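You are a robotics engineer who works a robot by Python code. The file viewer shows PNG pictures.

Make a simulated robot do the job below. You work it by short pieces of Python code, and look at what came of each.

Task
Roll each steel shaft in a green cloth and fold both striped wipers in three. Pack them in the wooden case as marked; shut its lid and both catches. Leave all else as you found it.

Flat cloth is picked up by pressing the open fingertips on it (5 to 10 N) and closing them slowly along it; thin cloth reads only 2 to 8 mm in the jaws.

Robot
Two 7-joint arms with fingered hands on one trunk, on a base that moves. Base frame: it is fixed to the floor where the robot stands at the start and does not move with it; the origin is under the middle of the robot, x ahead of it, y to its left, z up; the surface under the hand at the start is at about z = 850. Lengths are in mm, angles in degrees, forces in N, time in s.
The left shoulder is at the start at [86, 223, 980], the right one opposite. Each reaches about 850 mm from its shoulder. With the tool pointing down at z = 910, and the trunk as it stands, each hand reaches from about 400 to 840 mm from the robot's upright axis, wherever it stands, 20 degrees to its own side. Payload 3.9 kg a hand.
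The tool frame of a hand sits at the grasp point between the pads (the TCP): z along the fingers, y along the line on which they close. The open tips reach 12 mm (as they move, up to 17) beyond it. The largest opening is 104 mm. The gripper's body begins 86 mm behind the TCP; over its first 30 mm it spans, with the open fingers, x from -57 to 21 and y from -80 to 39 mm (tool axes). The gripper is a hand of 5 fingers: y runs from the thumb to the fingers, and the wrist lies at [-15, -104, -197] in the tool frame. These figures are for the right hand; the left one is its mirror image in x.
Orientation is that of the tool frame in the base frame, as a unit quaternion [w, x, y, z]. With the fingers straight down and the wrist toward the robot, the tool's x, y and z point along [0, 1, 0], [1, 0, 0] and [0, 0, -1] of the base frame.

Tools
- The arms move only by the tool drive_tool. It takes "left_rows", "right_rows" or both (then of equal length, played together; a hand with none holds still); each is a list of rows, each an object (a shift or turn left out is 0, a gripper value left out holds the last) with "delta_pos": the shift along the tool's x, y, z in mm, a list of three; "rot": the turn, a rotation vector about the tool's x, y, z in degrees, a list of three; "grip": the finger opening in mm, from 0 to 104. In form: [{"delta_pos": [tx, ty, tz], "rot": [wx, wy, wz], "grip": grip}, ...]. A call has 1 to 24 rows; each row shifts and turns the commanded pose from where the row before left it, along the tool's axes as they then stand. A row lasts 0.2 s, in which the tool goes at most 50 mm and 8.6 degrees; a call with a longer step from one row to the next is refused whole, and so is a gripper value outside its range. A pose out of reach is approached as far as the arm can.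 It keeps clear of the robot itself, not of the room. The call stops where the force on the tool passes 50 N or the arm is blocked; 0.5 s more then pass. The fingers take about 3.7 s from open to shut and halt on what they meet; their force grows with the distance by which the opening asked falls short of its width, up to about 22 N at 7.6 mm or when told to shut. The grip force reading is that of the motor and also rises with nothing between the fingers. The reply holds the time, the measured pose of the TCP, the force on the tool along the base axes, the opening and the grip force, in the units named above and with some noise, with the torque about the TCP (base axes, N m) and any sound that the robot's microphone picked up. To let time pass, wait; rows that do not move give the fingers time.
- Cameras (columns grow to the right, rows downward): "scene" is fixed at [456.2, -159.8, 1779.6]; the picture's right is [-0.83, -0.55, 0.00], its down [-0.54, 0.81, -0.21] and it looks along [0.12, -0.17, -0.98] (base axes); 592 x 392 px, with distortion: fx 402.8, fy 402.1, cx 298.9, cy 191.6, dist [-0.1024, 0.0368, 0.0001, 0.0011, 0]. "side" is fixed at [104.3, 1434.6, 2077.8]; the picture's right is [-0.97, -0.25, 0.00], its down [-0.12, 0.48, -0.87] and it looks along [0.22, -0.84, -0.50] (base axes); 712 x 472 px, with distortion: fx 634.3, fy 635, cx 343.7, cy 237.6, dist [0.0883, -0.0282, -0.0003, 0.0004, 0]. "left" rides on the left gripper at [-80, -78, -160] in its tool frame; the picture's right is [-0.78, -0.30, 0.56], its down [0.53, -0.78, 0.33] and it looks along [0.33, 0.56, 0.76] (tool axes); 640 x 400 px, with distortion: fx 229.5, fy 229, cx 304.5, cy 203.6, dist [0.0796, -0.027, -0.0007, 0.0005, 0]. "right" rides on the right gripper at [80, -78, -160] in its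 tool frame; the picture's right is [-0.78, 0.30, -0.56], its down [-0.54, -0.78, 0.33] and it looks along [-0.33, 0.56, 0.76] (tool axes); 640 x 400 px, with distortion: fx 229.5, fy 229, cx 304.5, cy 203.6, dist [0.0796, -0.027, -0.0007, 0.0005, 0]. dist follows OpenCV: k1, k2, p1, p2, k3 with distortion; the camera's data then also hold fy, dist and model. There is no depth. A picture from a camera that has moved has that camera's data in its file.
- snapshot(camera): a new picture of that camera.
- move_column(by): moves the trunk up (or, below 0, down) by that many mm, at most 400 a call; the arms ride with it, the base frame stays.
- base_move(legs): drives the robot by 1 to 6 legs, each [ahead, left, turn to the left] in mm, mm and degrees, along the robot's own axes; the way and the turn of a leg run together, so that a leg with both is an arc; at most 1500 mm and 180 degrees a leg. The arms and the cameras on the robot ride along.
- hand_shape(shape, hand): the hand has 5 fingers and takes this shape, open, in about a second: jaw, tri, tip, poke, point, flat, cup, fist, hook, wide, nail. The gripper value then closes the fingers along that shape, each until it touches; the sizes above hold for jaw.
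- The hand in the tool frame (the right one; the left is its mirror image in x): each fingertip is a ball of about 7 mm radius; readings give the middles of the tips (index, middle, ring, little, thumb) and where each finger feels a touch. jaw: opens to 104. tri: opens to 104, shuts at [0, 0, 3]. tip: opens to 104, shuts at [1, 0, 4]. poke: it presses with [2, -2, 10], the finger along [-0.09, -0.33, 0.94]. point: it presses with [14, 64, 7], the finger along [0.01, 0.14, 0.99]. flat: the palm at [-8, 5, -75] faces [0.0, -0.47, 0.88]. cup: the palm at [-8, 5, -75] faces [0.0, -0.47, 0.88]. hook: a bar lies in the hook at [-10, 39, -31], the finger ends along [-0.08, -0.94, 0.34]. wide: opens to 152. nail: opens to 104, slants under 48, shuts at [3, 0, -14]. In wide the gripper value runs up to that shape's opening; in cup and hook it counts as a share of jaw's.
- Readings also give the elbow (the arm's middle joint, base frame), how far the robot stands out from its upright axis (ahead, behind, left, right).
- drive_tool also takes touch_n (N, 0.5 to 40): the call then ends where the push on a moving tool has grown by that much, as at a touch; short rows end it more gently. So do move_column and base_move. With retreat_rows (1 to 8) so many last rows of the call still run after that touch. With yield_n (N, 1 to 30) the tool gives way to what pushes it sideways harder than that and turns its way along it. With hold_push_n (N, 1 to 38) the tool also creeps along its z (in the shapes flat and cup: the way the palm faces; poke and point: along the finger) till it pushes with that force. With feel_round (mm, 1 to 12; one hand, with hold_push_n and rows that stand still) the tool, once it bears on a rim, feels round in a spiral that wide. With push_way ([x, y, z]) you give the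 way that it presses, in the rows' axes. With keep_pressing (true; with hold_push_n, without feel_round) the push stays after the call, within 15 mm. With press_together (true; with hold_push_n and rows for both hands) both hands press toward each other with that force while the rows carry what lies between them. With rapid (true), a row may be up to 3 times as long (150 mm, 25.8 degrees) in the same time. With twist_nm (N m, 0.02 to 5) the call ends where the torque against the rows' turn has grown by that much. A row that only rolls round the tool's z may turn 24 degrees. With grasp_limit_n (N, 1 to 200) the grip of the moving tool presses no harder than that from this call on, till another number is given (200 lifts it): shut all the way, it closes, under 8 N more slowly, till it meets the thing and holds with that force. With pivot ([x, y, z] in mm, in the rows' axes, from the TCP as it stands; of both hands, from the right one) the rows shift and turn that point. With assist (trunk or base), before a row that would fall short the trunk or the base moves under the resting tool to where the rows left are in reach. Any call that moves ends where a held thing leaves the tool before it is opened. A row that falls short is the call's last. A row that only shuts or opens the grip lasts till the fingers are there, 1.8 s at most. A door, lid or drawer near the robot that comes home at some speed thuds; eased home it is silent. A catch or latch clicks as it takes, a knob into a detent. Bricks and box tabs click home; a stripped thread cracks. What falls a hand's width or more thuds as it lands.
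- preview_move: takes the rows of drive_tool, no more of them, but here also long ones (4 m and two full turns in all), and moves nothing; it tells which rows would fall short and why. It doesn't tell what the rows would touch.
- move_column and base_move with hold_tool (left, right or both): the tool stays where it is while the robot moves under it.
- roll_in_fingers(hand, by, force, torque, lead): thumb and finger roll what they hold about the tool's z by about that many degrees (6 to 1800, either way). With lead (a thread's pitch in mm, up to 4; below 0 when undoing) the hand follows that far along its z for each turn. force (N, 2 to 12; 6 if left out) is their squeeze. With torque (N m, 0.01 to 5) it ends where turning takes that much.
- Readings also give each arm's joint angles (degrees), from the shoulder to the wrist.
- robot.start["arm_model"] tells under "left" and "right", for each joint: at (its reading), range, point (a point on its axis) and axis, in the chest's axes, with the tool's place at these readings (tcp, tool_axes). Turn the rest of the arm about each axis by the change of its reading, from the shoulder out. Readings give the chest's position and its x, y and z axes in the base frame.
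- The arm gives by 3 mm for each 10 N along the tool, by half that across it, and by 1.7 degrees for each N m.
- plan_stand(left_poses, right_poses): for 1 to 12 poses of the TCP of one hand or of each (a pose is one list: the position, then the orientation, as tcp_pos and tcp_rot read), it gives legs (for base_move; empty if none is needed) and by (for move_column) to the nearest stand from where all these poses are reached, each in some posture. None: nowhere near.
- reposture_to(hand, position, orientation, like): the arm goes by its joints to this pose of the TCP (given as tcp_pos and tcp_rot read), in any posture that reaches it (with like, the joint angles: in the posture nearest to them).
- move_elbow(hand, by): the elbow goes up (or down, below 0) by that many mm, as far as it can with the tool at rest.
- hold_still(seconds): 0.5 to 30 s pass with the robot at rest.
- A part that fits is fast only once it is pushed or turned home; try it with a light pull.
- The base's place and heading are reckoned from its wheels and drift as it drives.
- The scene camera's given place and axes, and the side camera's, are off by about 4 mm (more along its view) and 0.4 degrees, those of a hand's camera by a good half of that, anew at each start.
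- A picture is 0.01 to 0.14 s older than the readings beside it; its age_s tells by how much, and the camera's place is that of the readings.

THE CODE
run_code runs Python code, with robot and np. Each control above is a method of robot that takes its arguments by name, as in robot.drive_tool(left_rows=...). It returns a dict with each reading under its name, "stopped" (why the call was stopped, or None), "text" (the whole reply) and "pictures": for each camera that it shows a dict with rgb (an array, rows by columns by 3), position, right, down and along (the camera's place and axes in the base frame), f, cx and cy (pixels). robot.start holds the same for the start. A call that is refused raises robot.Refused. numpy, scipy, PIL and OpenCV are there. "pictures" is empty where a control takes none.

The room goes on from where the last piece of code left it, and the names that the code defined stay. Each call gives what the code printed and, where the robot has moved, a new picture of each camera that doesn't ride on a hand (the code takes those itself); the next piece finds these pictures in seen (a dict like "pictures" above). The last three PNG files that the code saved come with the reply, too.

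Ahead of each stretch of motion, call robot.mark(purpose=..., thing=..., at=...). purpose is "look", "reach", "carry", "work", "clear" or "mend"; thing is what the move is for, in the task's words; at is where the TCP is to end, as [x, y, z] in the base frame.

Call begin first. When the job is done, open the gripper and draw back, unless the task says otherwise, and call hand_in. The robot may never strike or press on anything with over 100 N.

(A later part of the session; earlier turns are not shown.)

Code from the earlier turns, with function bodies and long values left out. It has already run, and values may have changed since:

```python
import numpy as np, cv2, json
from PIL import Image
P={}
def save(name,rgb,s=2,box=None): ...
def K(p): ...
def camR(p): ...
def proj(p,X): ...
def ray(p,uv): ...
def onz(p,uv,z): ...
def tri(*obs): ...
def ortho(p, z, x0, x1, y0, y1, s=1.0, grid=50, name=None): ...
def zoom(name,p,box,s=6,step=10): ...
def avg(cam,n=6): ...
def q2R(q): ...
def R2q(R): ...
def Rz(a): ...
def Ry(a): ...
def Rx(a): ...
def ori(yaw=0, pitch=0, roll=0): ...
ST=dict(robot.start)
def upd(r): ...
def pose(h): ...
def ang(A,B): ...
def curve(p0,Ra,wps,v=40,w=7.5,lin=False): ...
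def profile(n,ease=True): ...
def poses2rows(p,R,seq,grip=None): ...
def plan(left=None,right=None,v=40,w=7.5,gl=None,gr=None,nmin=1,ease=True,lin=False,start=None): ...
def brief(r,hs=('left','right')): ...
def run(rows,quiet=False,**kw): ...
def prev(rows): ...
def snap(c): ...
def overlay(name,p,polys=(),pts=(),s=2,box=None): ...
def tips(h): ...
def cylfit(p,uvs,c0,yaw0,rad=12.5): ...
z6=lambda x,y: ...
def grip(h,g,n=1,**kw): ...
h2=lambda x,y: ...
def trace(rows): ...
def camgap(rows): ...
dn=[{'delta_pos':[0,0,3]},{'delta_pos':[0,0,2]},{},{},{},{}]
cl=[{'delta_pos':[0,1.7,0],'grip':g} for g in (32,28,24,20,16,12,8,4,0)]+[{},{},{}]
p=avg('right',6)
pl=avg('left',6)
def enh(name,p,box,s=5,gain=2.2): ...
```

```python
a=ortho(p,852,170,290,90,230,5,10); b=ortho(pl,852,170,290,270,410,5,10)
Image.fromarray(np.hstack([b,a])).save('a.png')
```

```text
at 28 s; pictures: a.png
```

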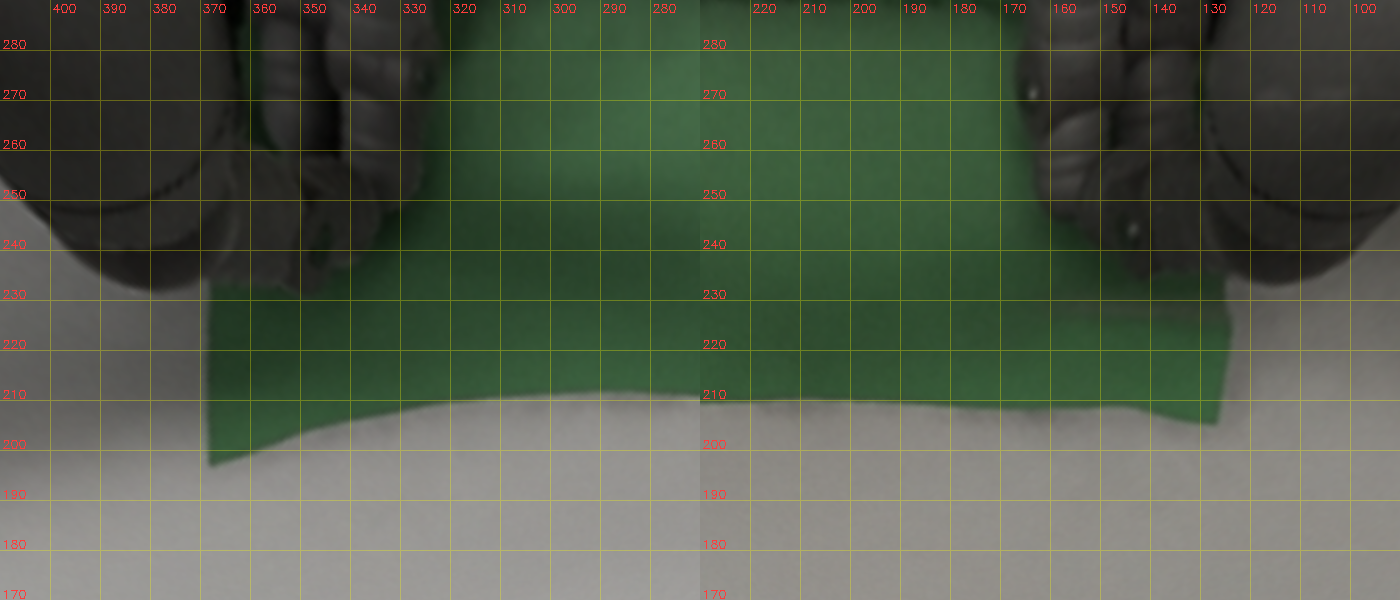

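```python
robot.mark(purpose='mend',thing='green cloth',at=[232,152,866])
RR=ori(16,5.5); RL=ori(-16,5.5); th=np.array([0,-24.7,3.2])
tr=np.array([209,146,863.])-RR@th; tl=np.array([205,347,863.])-RL@th
print(tr,tl)
pr,Ra=pose('right'); pl_,Rb=pose('left')
rows=plan(right=[(pr+[-2,0,14],Ra),(tr+[0,0,10],RR),(tr,RR)],left=[(pl_+[-2,0,14],Rb),(tl+[0,0,10],RL),(tl,RL)],v=8,w=3)
for k in rows: rows[k][1]['grip']=34.
print(camgap(rows))
r=run(rows)
dn=[{'delta_pos':[0,0,2]},{},{},{},{}]
r=run({'left_rows':dn,'right_rows':dn},hold_push_n=4)
print(tips('left').round(1),tips('right').round(1))
def both(name,s=4):
    p=snap('right'); pl=snap('left')
    a=np.asarray(pl['rgb'])[0:170,390:640]; b=np.asarray(p['rgb'])[0:170,0:250]
    c=np.asarray(pl['rgb'])[180:350,190:440]; d=np.asarray(p['rgb'])[180:350,190:440]
    im=np.vstack([np.hstack([b,a]),np.hstack([c,d])]).astype(float)
    im=(255*np.clip(im/255*1.5,0,1)**.8).astype(np.uint8)
    Image.fromarray(im).resize((im.shape[1]*3,im.shape[0]*3),Image.BICUBIC).save(name)
both('a.png')
```

```text
[232.33902995 152.69235915 868.55265792] [228.33902995 340.30764085 868.55265792]
[79, 79, 80, 83, 85, 85, 85]
t 30.4 stopped: None base [-288.8, 242.0, -0.2] trunk [-115.0, 276.0]
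  left [228.7, 340.4, 867.5] ypr [-16.    5.2  -0.1] F [0.0, -0.7, -0.1] T [0.09, 0.0, 0.07] w 33.8 gf 0.0 j [ 114.   44.  -85.  123. -117.   77. -114.] el [39.0, 681.0, 1021.0]
  right [232.1, 153.1, 867.4] ypr [16.1  5.6 -0.1] F [-0.2, 0.7, 0.3] T [-0.1, -0.01, -0.05] w 35.0 gf 0.1 j [119.  43. -90. 122.  64. -74.  68.] el [41.0, -188.0, 1039.0]
   | left joints allow a turn about the tool's z of: [40.0, -320.0]
   | right joints allow a turn about the tool's z of: [120.0, -210.0]
t 31.9 stopped: None base [-288.9, 242.0, -0.2] trunk [-115.0, 276.0]
  left [228.4, 340.1, 864.4] ypr [-16.    5.2  -0.2] F [-0.6, 0.1, 5.1] T [0.06, 0.14, 0.02] w 34.0 gf 0.1 j [ 114.   44.  -85.  123. -117.   77. -114.] el [40.0, 681.0, 1019.0]
  right [232.4, 152.6, 865.2] ypr [16.1  5.3 -0. ] F [-0.2, -1.0, 5.5] T [-0.13, 0.18, 0.0] w 32.9 gf 0.1 j [118.  43. -90. 122.  64. -74.  68.] el [41.0, -188.0, 1037.0]
   | left_mean force: [-0.64, -0.12, 4.77]
   | left_touch: [-, -, -, -, [-3.3, -28.0, 11.9]]
   | right_mean force: [-0.44, -0.44, 5.76]
   | right_touch: [-, -, -, -, [3.1, -29.0, 11.9]]
   | left joints allow a turn about the tool's z of: [40.0, -320.0]
   | right joints allow a turn about the tool's z of: [120.0, -210.0]
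[[249.7 327.7 862.4]
 [254.6 342.8 862.2]
 [259.7 358.9 866.5]
 [264.6 373.  879.7]
 [204.3 347.  858.9]] [[254.1 164.9 863.4]
 [258.7 148.9 862.9]
 [263.  132.2 868.3]
 [268.  119.4 879.9]
 [208.9 145.4 860.4]]
at 32 s; pictures: scene, side, a.png
```

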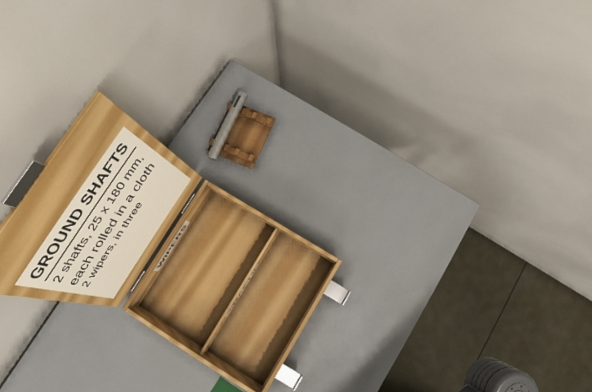

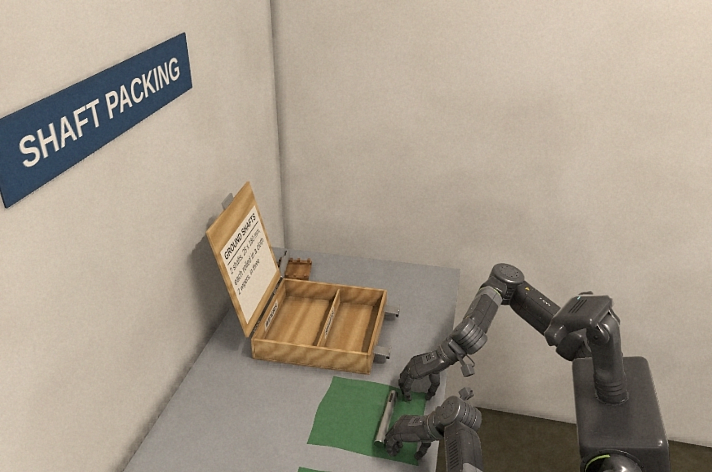

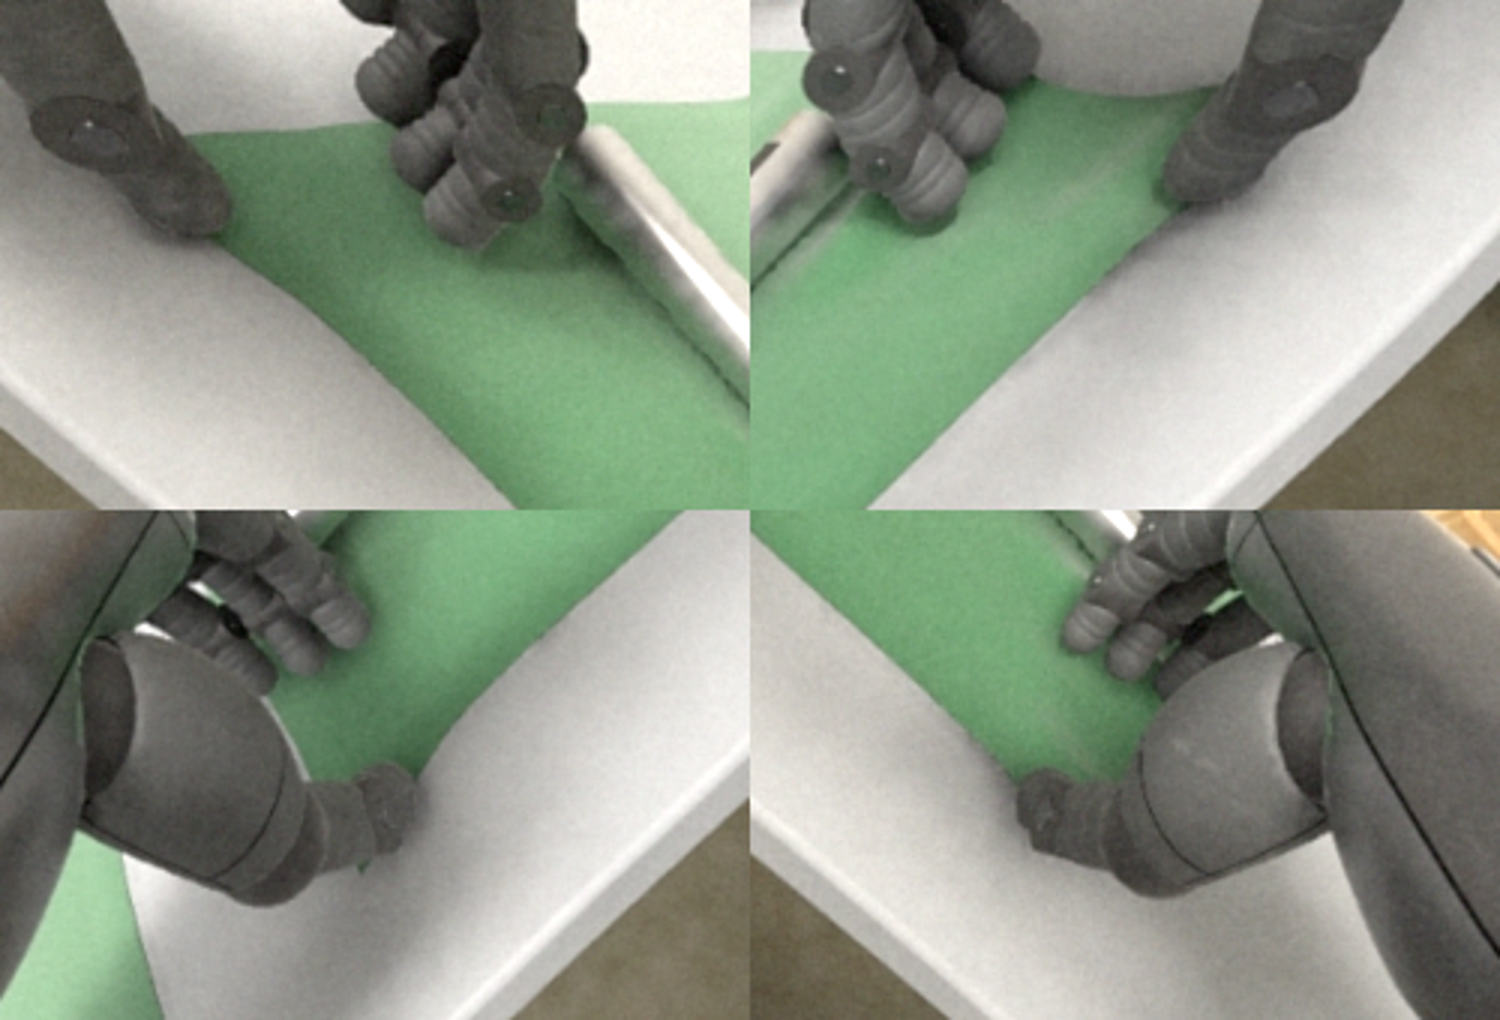

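```python
def shift_rows(h,d,n):
    R=pose(h)[1]; v=R.T@np.array(d,float)/n
    return [{'delta_pos':[float(x) for x in v]} for _ in range(n)]
robot.mark(purpose='work',thing='green cloth',at=[249,152,865])
r=run({'left_rows':shift_rows('left',[18,0,0],6),'right_rows':shift_rows('right',[16,0,0],6)},hold_push_n=3)
print(tips('left').round(1),tips('right').round(1))
both('a.png')
```

```text
t 33.7 stopped: None base [-288.8, 242.0, -0.2] trunk [-115.0, 276.0]
  left [247.0, 340.1, 864.6] ypr [-16.    5.2  -0.2] F [-0.2, -0.2, 0.6] T [0.02, -0.01, 0.03] w 33.8 gf 0.0 j [ 113.   43.  -85.  119. -117.   76. -116.] el [44.0, 676.0, 1018.0]
  right [248.7, 153.3, 864.0] ypr [16.   5.5 -0.1] F [-0.2, 0.6, 3.2] T [-0.06, 0.09, -0.03] w 27.6 gf 1.4 j [118.  42. -90. 119.  63. -73.  66.] el [45.0, -185.0, 1035.0]
   | right_touch: [-, -, -, -, [4.9, -21.7, 12.0]]
   | left joints allow a turn about the tool's z of: [40.0, -320.0]
   | right joints allow a turn about the tool's z of: [150.0, -210.0]
[[268.3 327.7 862.6]
 [273.2 342.8 862.4]
 [278.3 358.9 866.7]
 [283.2 373.  879.9]
 [224.5 347.  859.6]] [[267.7 164.9 862.2]
 [272.  148.9 863. ]
 [272.3 130.3 865.3]
 [275.4 117.4 878.3]
 [230.1 148.4 860.1]]
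at 34 s; pictures: scene, side, a.png
```

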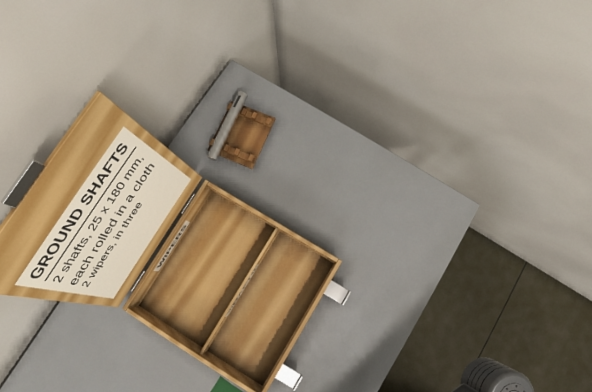

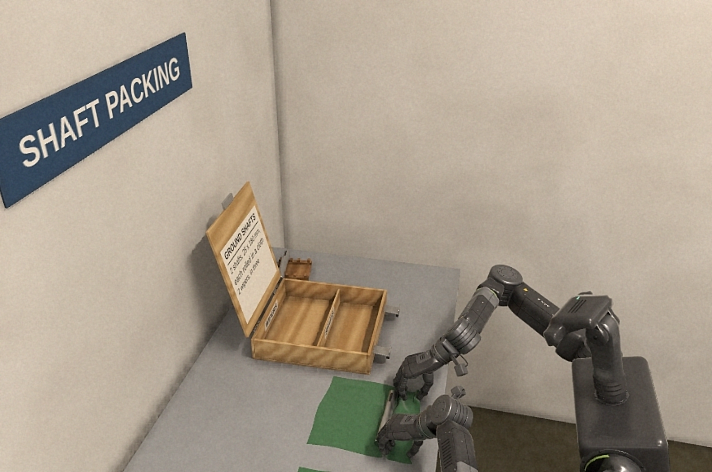

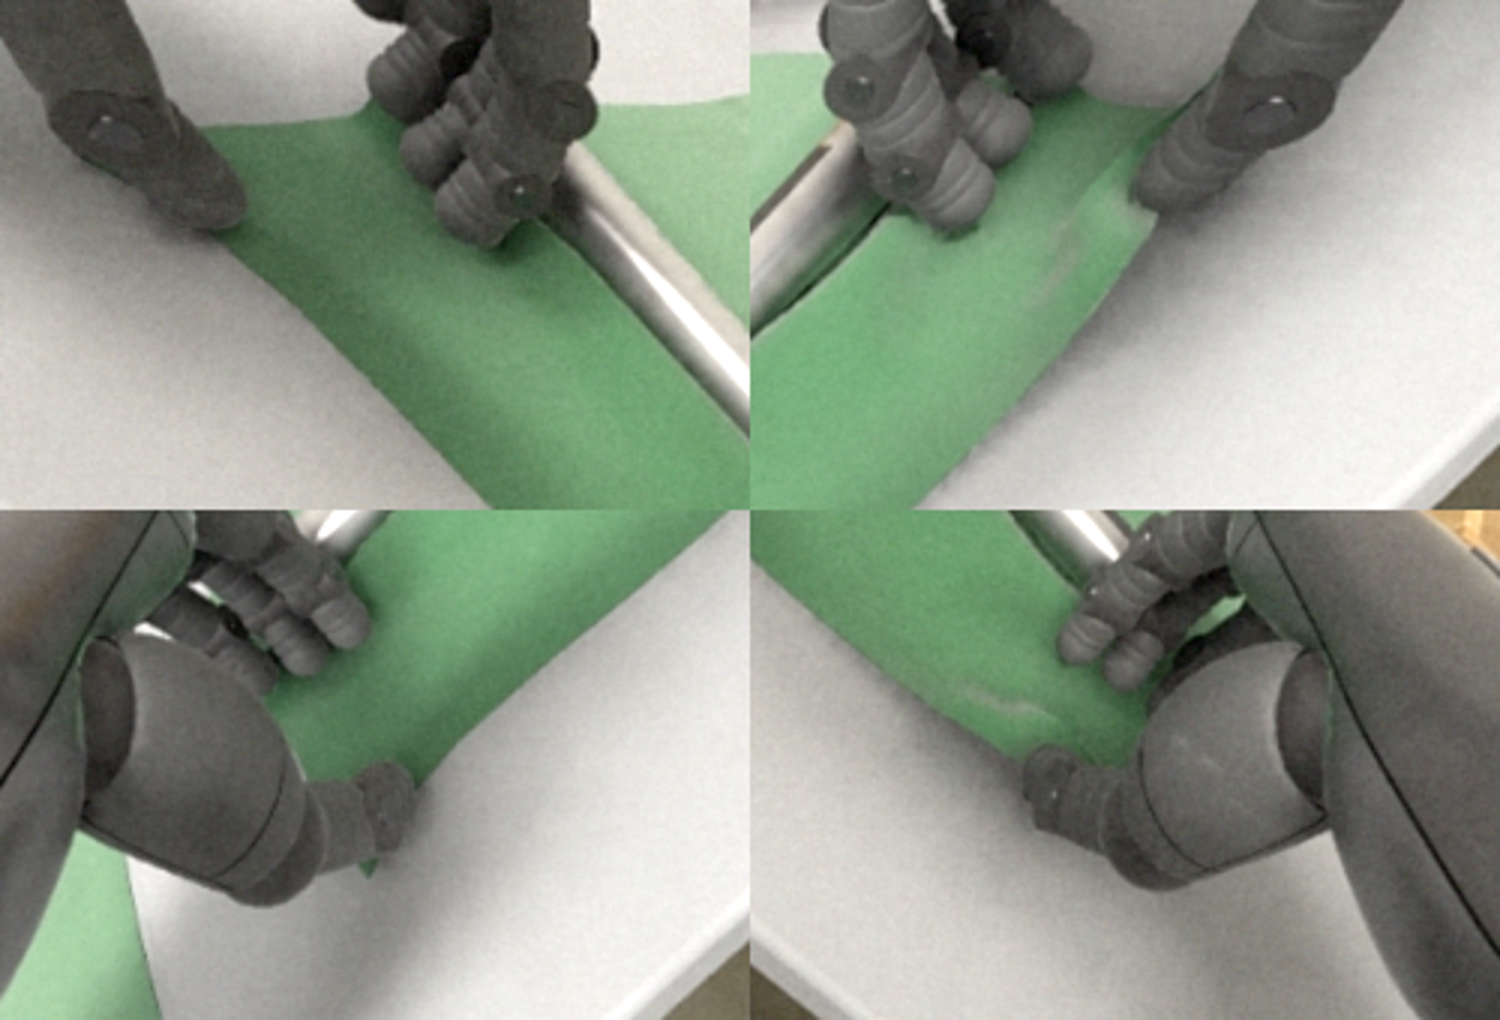

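```python
p=avg('right',4); pl=avg('left',4)
enh('a.png',p,(0,0,420,330),3,1.4); enh('b.png',pl,(210,0,640,330),3,1.4)
a=ortho(p,852,170,520,90,410,2.2,50); b=ortho(pl,852,170,520,90,410,2.2,50)
Image.fromarray(np.hstack([b,a])).save('c.png')
```

```text
at 34 s; pictures: a.png, b.png, c.png
```

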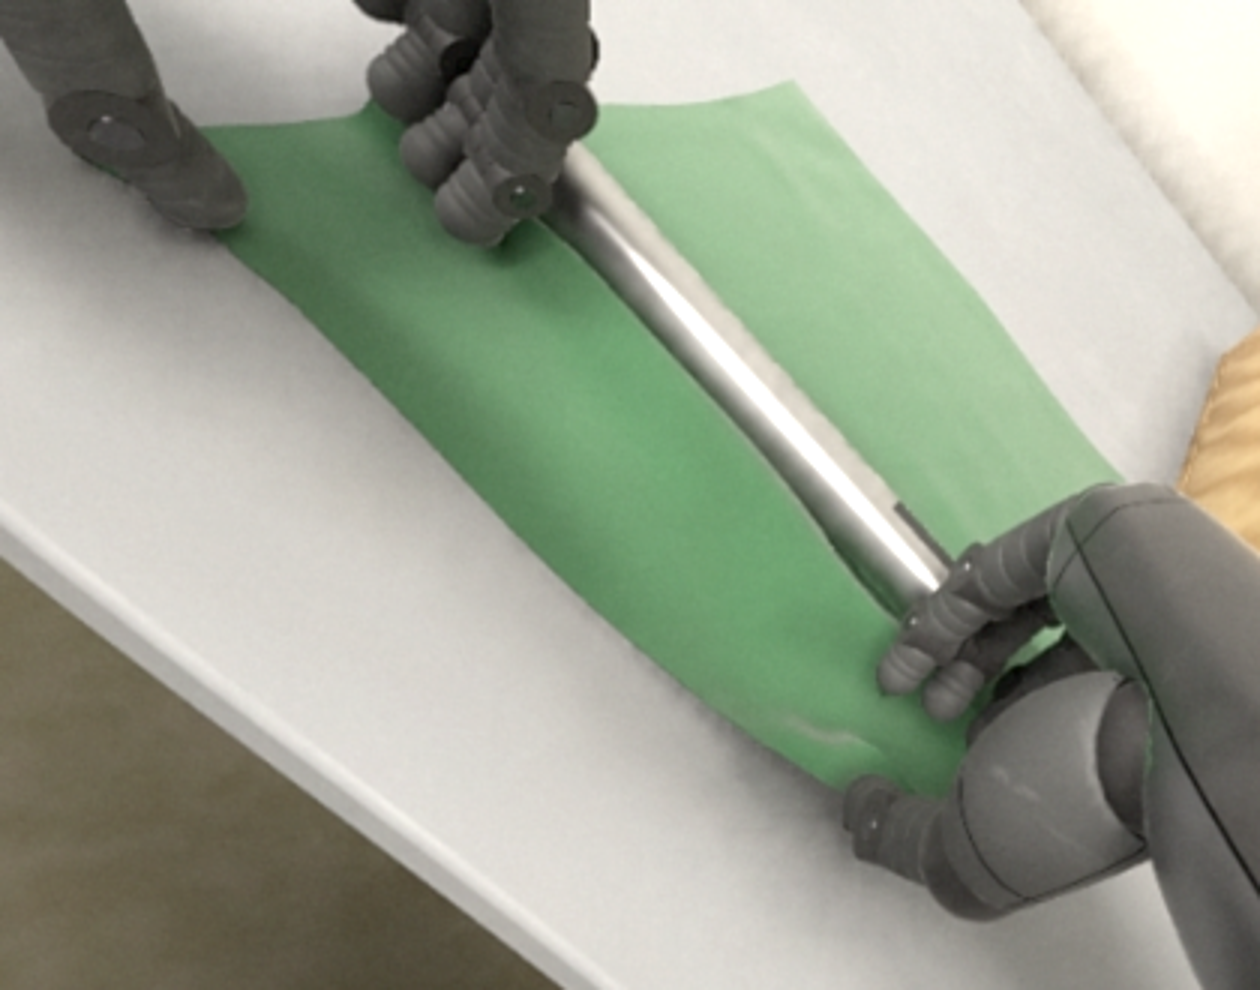

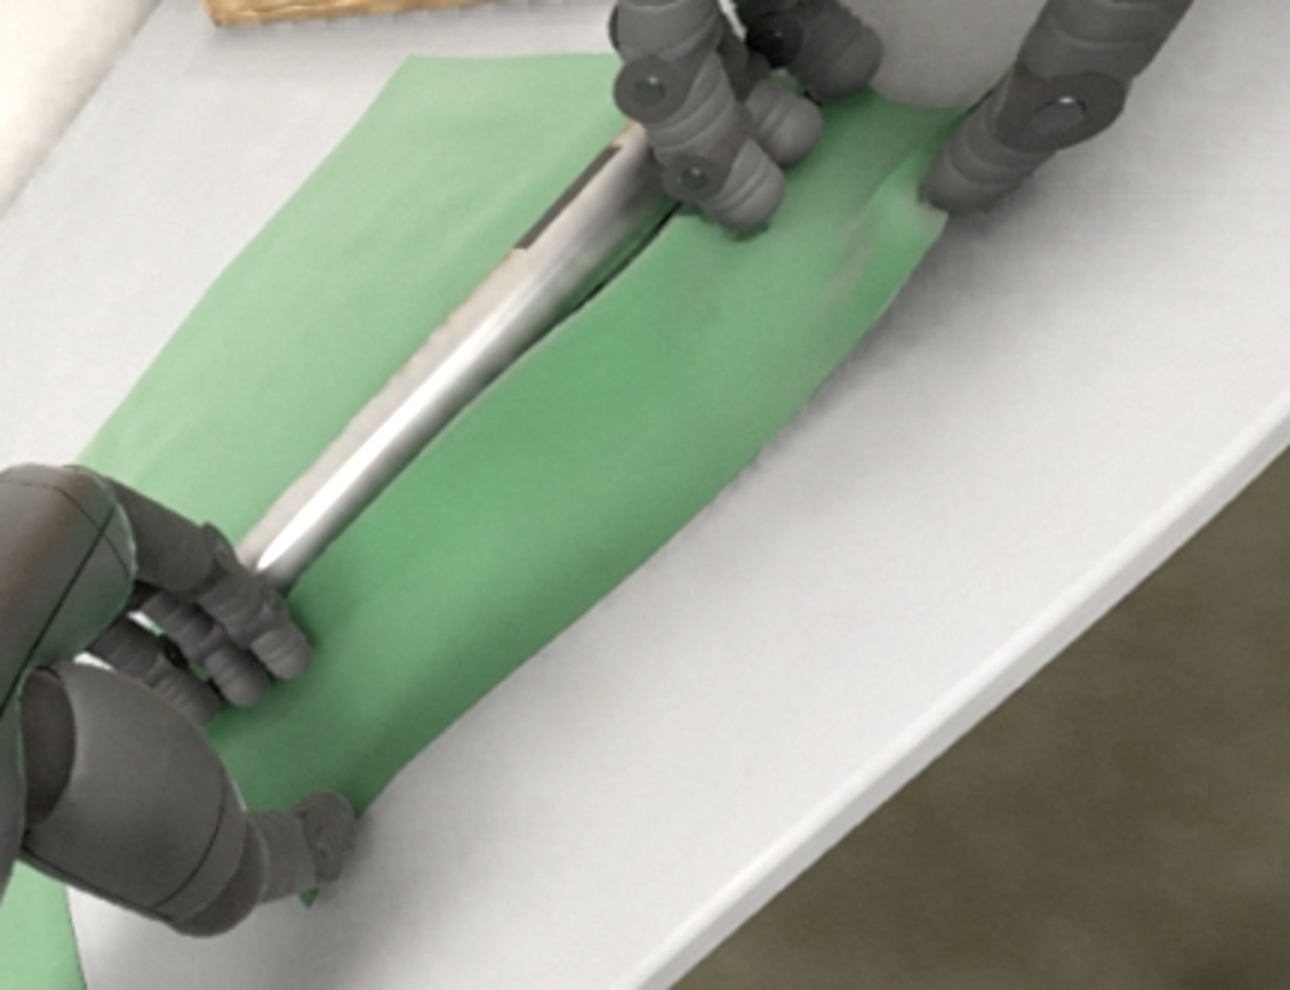

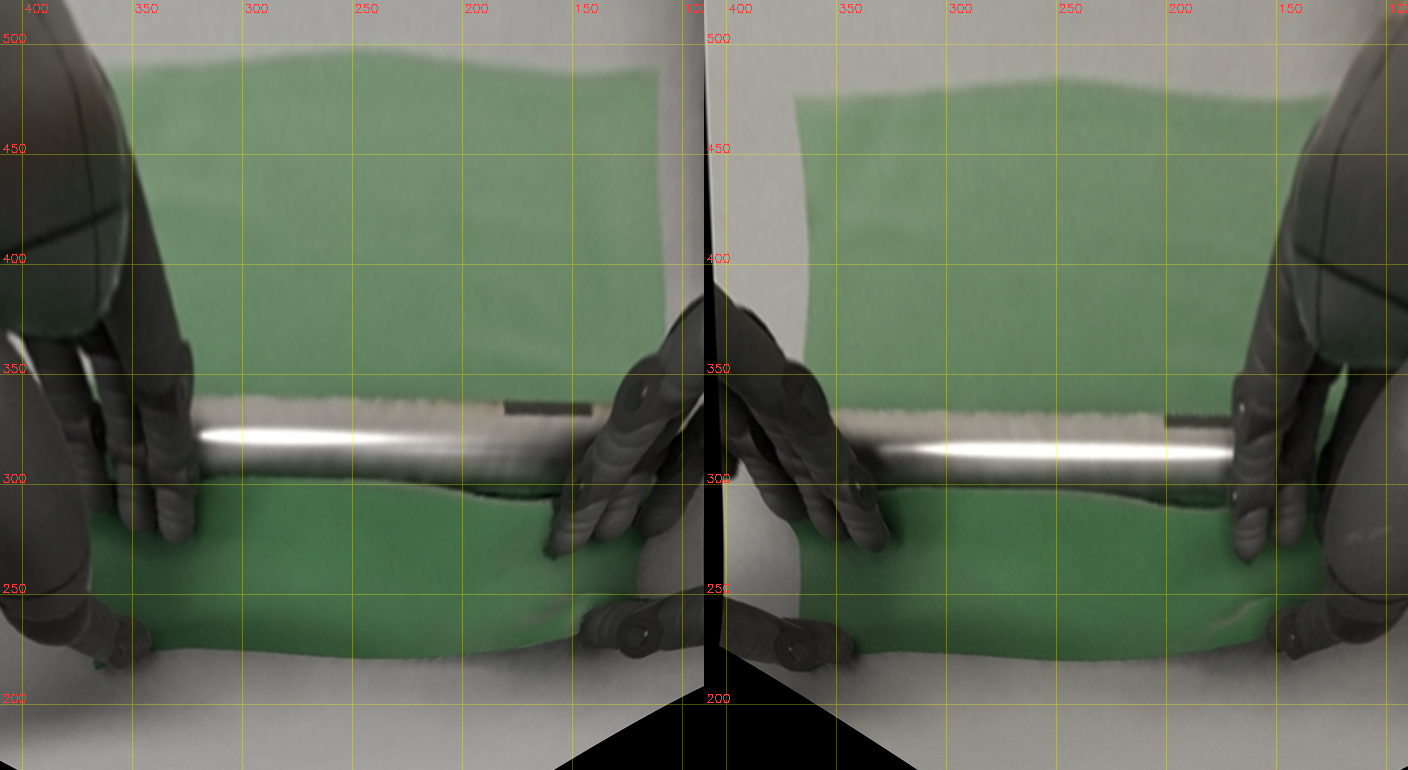

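```python
robot.mark(purpose='reach',thing='green cloth',at=[248,153,862])
def tilt_rows(h,yaw,pit,about,n=3):
    p0,Ra=pose(h); X=p0+Ra@np.array(about); R1=ori(yaw,pit)
    return plan(**{h:[(X-R1@np.array(about),R1)]},nmin=n,ease=False,w=2)[h+'_rows']
a=tilt_rows('left',-16,0,[0,-27,11]); b=tilt_rows('right',16,0,[0,-22,11])
r=run({'left_rows':a+[{}]*3,'right_rows':b+[{}]*3},hold_push_n=6)
print(tips('left').round(1),tips('right').round(1))
both('a.png')
```

```text
t 35.5 stopped: None base [-288.8, 242.0, -0.2] trunk [-115.0, 276.0]
  left [248.6, 339.6, 862.4] ypr [-16.    0.3   0.2] F [0.1, -0.2, 4.9] T [0.06, 0.01, 0.03] w 33.6 gf 0.1 j [ 114.   41.  -85.  115. -112.   78. -120.] el [51.0, 666.0, 1022.0]
  right [250.6, 153.3, 862.2] ypr [15.8 -0.1  0.3] F [-0.1, 0.9, 5.8] T [-0.07, 0.13, -0.01] w 25.3 gf 0.2 j [118.  40. -90. 114.  70. -74.  62.] el [51.0, -175.0, 1038.0]
   | left_mean force: [-0.11, -0.09, 5.86]
   | left_touch: [-, [10.1, 46.2, -3.9], -, -, [-3.6, -29.3, 11.6]]
   | right_mean force: [-0.16, 0.95, 6.55]
   | right_touch: [-, -, -, -, [4.0, -23.6, 11.8]]
   | left joints allow a turn about the tool's z of: [30.0, -320.0]
   | right joints allow a turn about the tool's z of: [150.0, -200.0]
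[[269.7 327.3 858.3]
 [274.5 342.4 858.2]
 [280.  358.4 862.5]
 [285.9 372.1 875.7]
 [224.6 346.7 859. ]] [[266.6 163.7 858.2]
 [272.3 148.3 859. ]
 [271.9 130.  862.5]
 [277.  117.4 873.8]
 [230.6 148.9 859.3]]
at 36 s; pictures: scene, side, a.png
```

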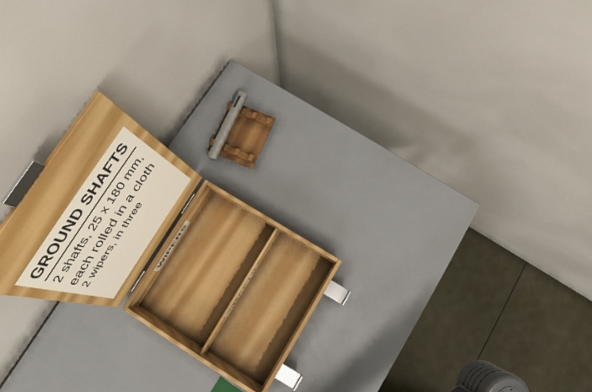

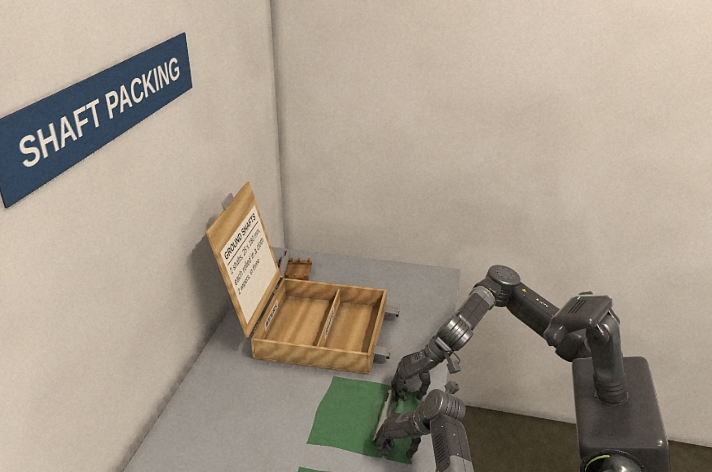

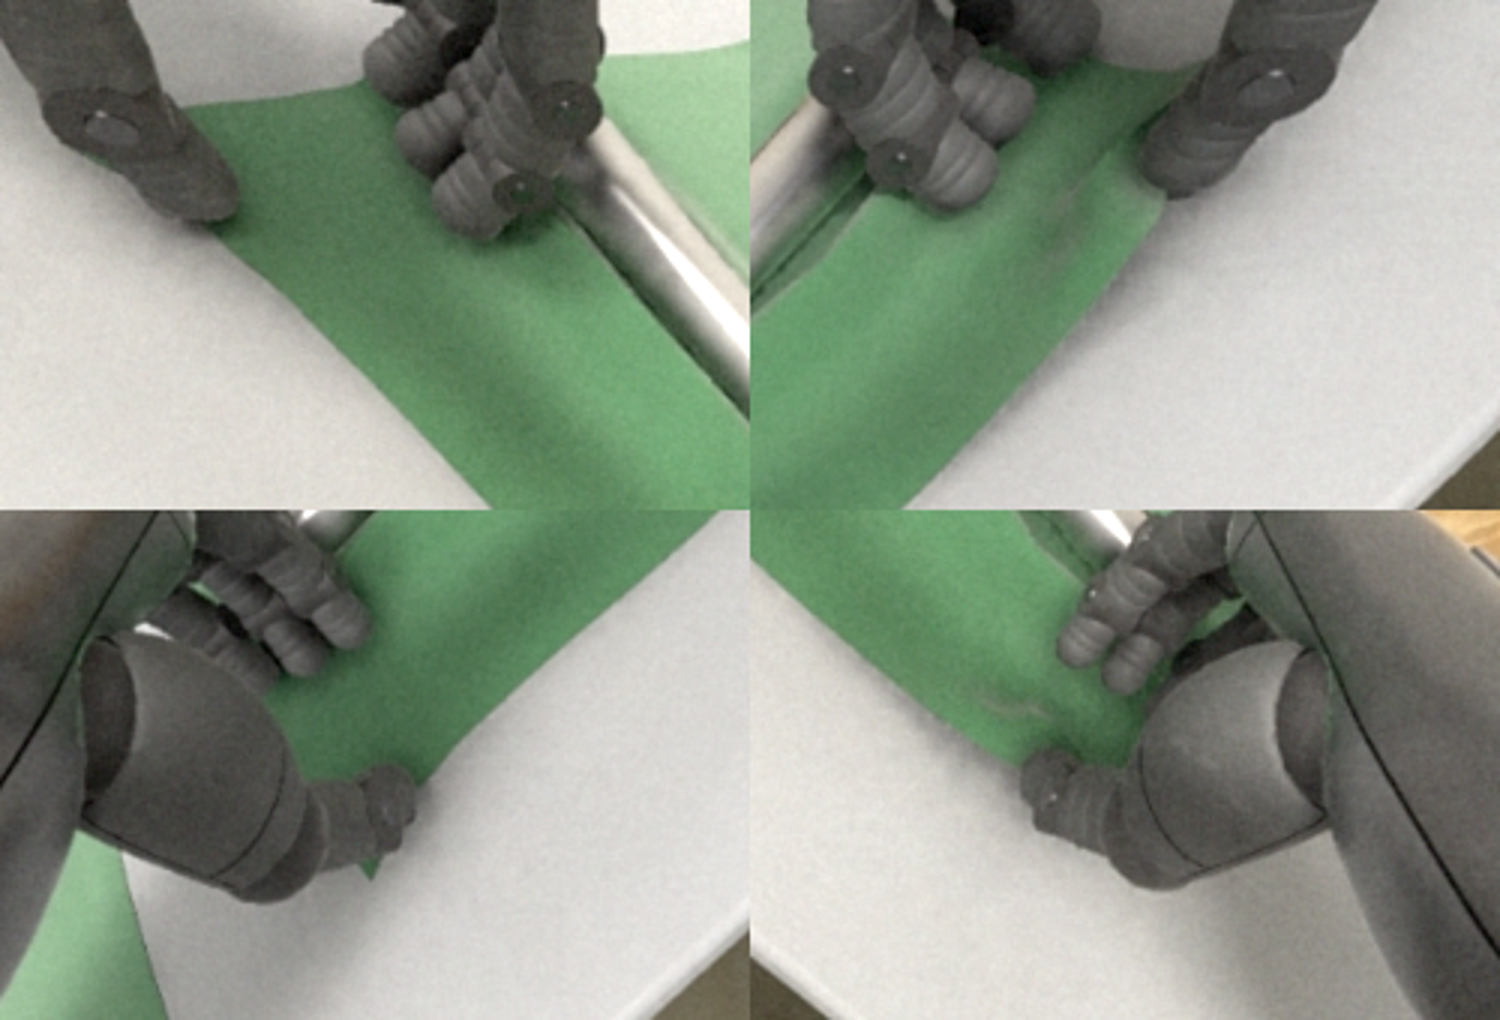

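```python
cl=[{'delta_pos':[0,-1.0,0],'grip':g} for g in (30,26,22,18,14,10,6,3,0)]+[{},{},{}]
cr=[{'delta_pos':[0,-1.0,0],'grip':g} for g in (25,22,19,16,13,10,6,3,0)]+[{},{},{}]
r=run({'left_rows':cl,'right_rows':cr},hold_push_n=6)
print(ST['left_fingertips'],ST['right_fingertips'])
both('a.png')
```

```text
t 38.5 stopped: None base [-288.9, 242.0, -0.2] trunk [-115.0, 276.0]
  left [240.3, 341.7, 862.0] ypr [-15.8   0.6   0.1] F [2.1, -1.4, 6.1] T [-0.01, -0.02, 0.04] w 4.1 gf 22.2 j [ 114.   42.  -85.  117. -112.   78. -118.] el [47.0, 671.0, 1021.0]
  right [241.1, 151.1, 861.9] ypr [15.9  0.1  0.4] F [0.2, 2.0, 6.4] T [-0.03, 0.07, 0.01] w 6.7 gf 22.4 j [118.  41. -90. 116.  70. -75.  63.] el [48.0, -180.0, 1037.0]
   | left_mean force: [1.39, -1.53, 6.72]
   | right_mean force: [0.98, 1.93, 6.28]
   | right_touch: [[9.7, 11.9, 12.0], -, -, -, -]
   | left joints allow a turn about the tool's z of: [30.0, -320.0]
   | right joints allow a turn about the tool's z of: [150.0, -200.0]
[[-7.5, 9.0, 3.6], [11.0, 6.0, 2.0], [26.8, 3.8, 1.8], [43.4, 6.1, -12.3], [-0.8, 4.4, -2.0]] [[5.4, 11.6, 3.5], [-10.3, 7.3, 1.5], [-27.6, 5.0, -0.5], [-42.2, 8.1, -11.8], [1.0, 0.0, -1.1]]
at 39 s; pictures: scene, side, a.png
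```

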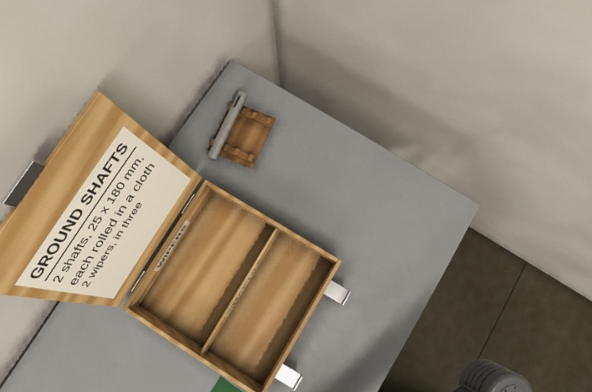

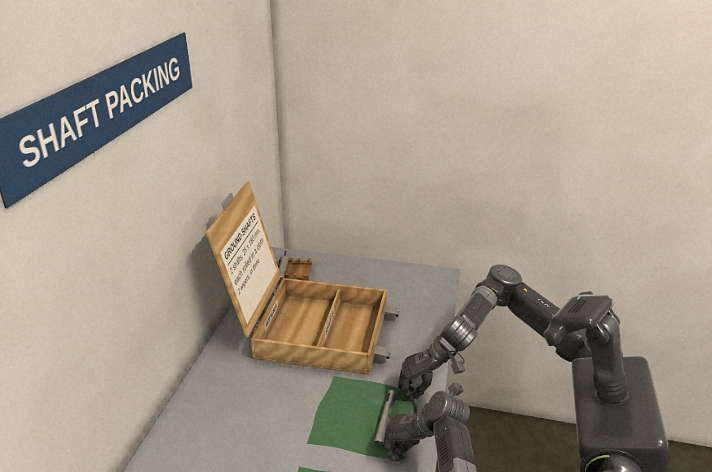

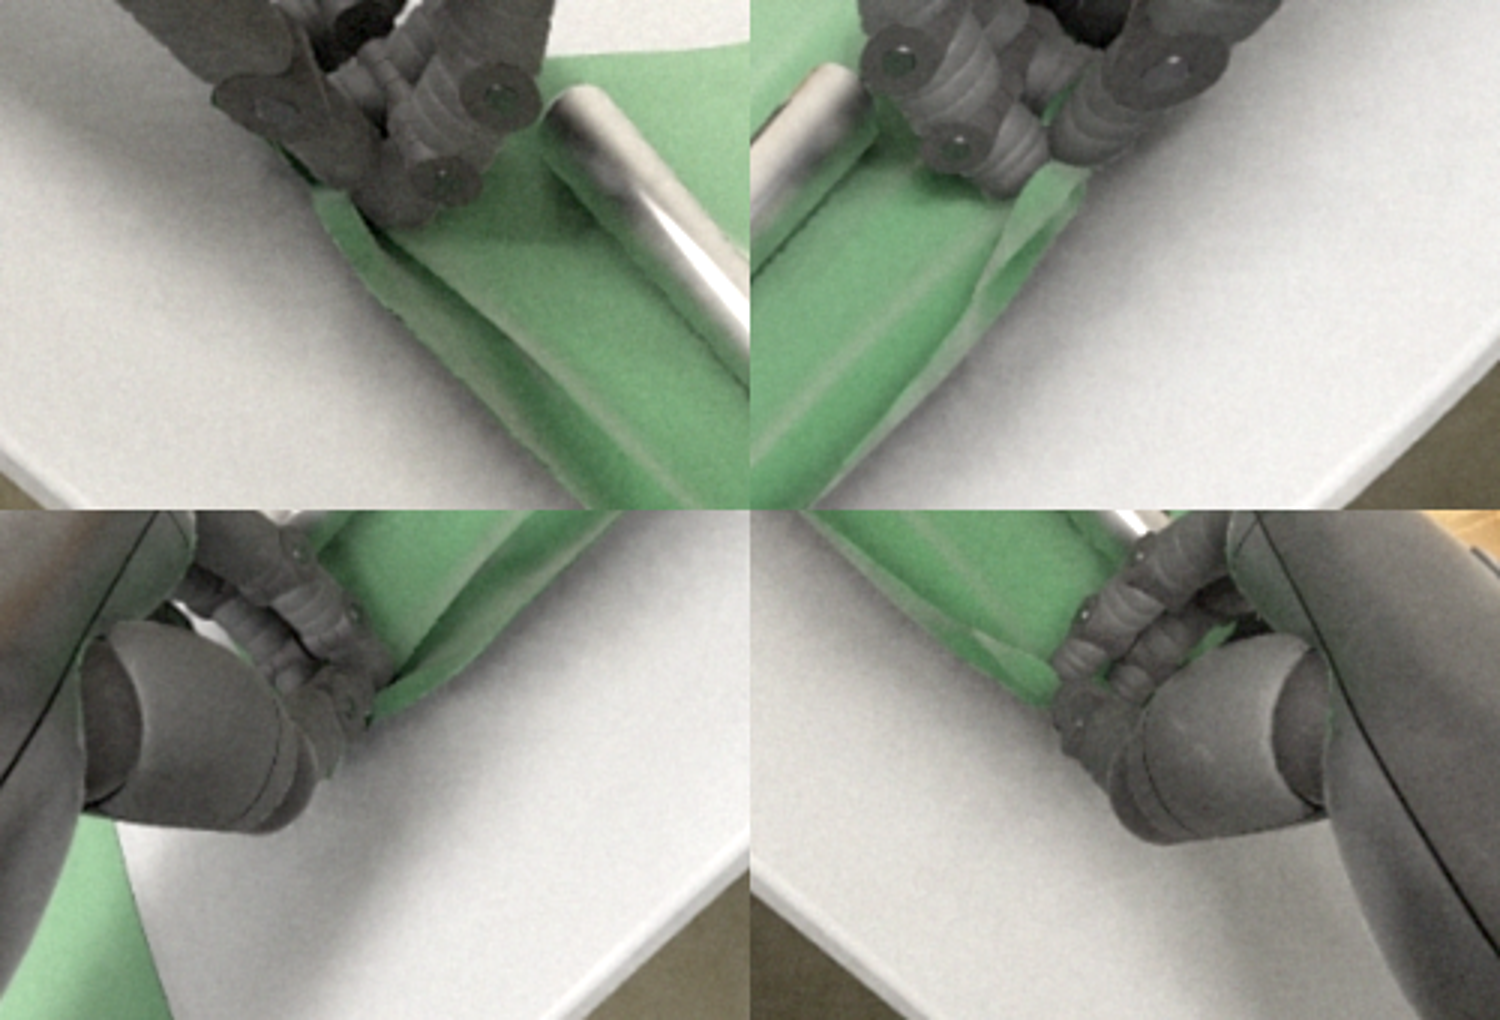

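```python
robot.mark(purpose='work',thing='green cloth',at=[256,151,888])
pr,Ra=pose('right'); pl_,Rb=pose('left')
r=run(plan(right=[(pr+[2,0,10],Ra),(pr+[12,0,26],Ra)],left=[(pl_+[2,0,10],Rb),(pl_+[12,0,26],Rb)],v=8))
print(ST['left_fingertips'],ST['right_fingertips'])
both('a.png')
enh('b.png',P['right'],(0,0,420,330),3,1.4)
```

```text
t 39.9 stopped: stopped in row 5 (left hand): the held thing left the tool; the commanded pose is now the measured one base [-288.8, 242.0, -0.2] trunk [-115.0, 276.0]
  left [250.9, 341.8, 883.9] ypr [-15.8   0.1   0.2] F [0.2, -0.2, 0.0] T [0.03, 0.02, 0.01] w 0.0 gf 14.1 j [ 116.   41.  -84.  114. -109.   79. -121.] el [50.0, 666.0, 1031.0]
  right [251.8, 150.7, 883.9] ypr [15.9 -0.2  0.3] F [0.7, 0.3, 0.0] T [-0.04, 0.1, 0.0] w 1.8 gf 22.3 j [120.  40. -88. 112.  73. -76.  60.] el [49.0, -175.0, 1046.0]
   | left joints allow a turn about the tool's z of: [30.0, -330.0]
   | right joints allow a turn about the tool's z of: [150.0, -190.0]
[[-7.6, 9.3, 6.4], [11.1, 3.7, 4.4], [26.8, 2.3, 0.8], [43.0, 3.0, -11.9], [-0.5, -0.6, 0.5]] [[5.3, 11.7, 5.2], [-12.3, 6.5, 3.6], [-27.3, 3.3, 0.0], [-41.8, 4.9, -11.4], [1.2, -0.7, 0.3]]
at 40 s; pictures: scene, side, a.png, b.png
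```

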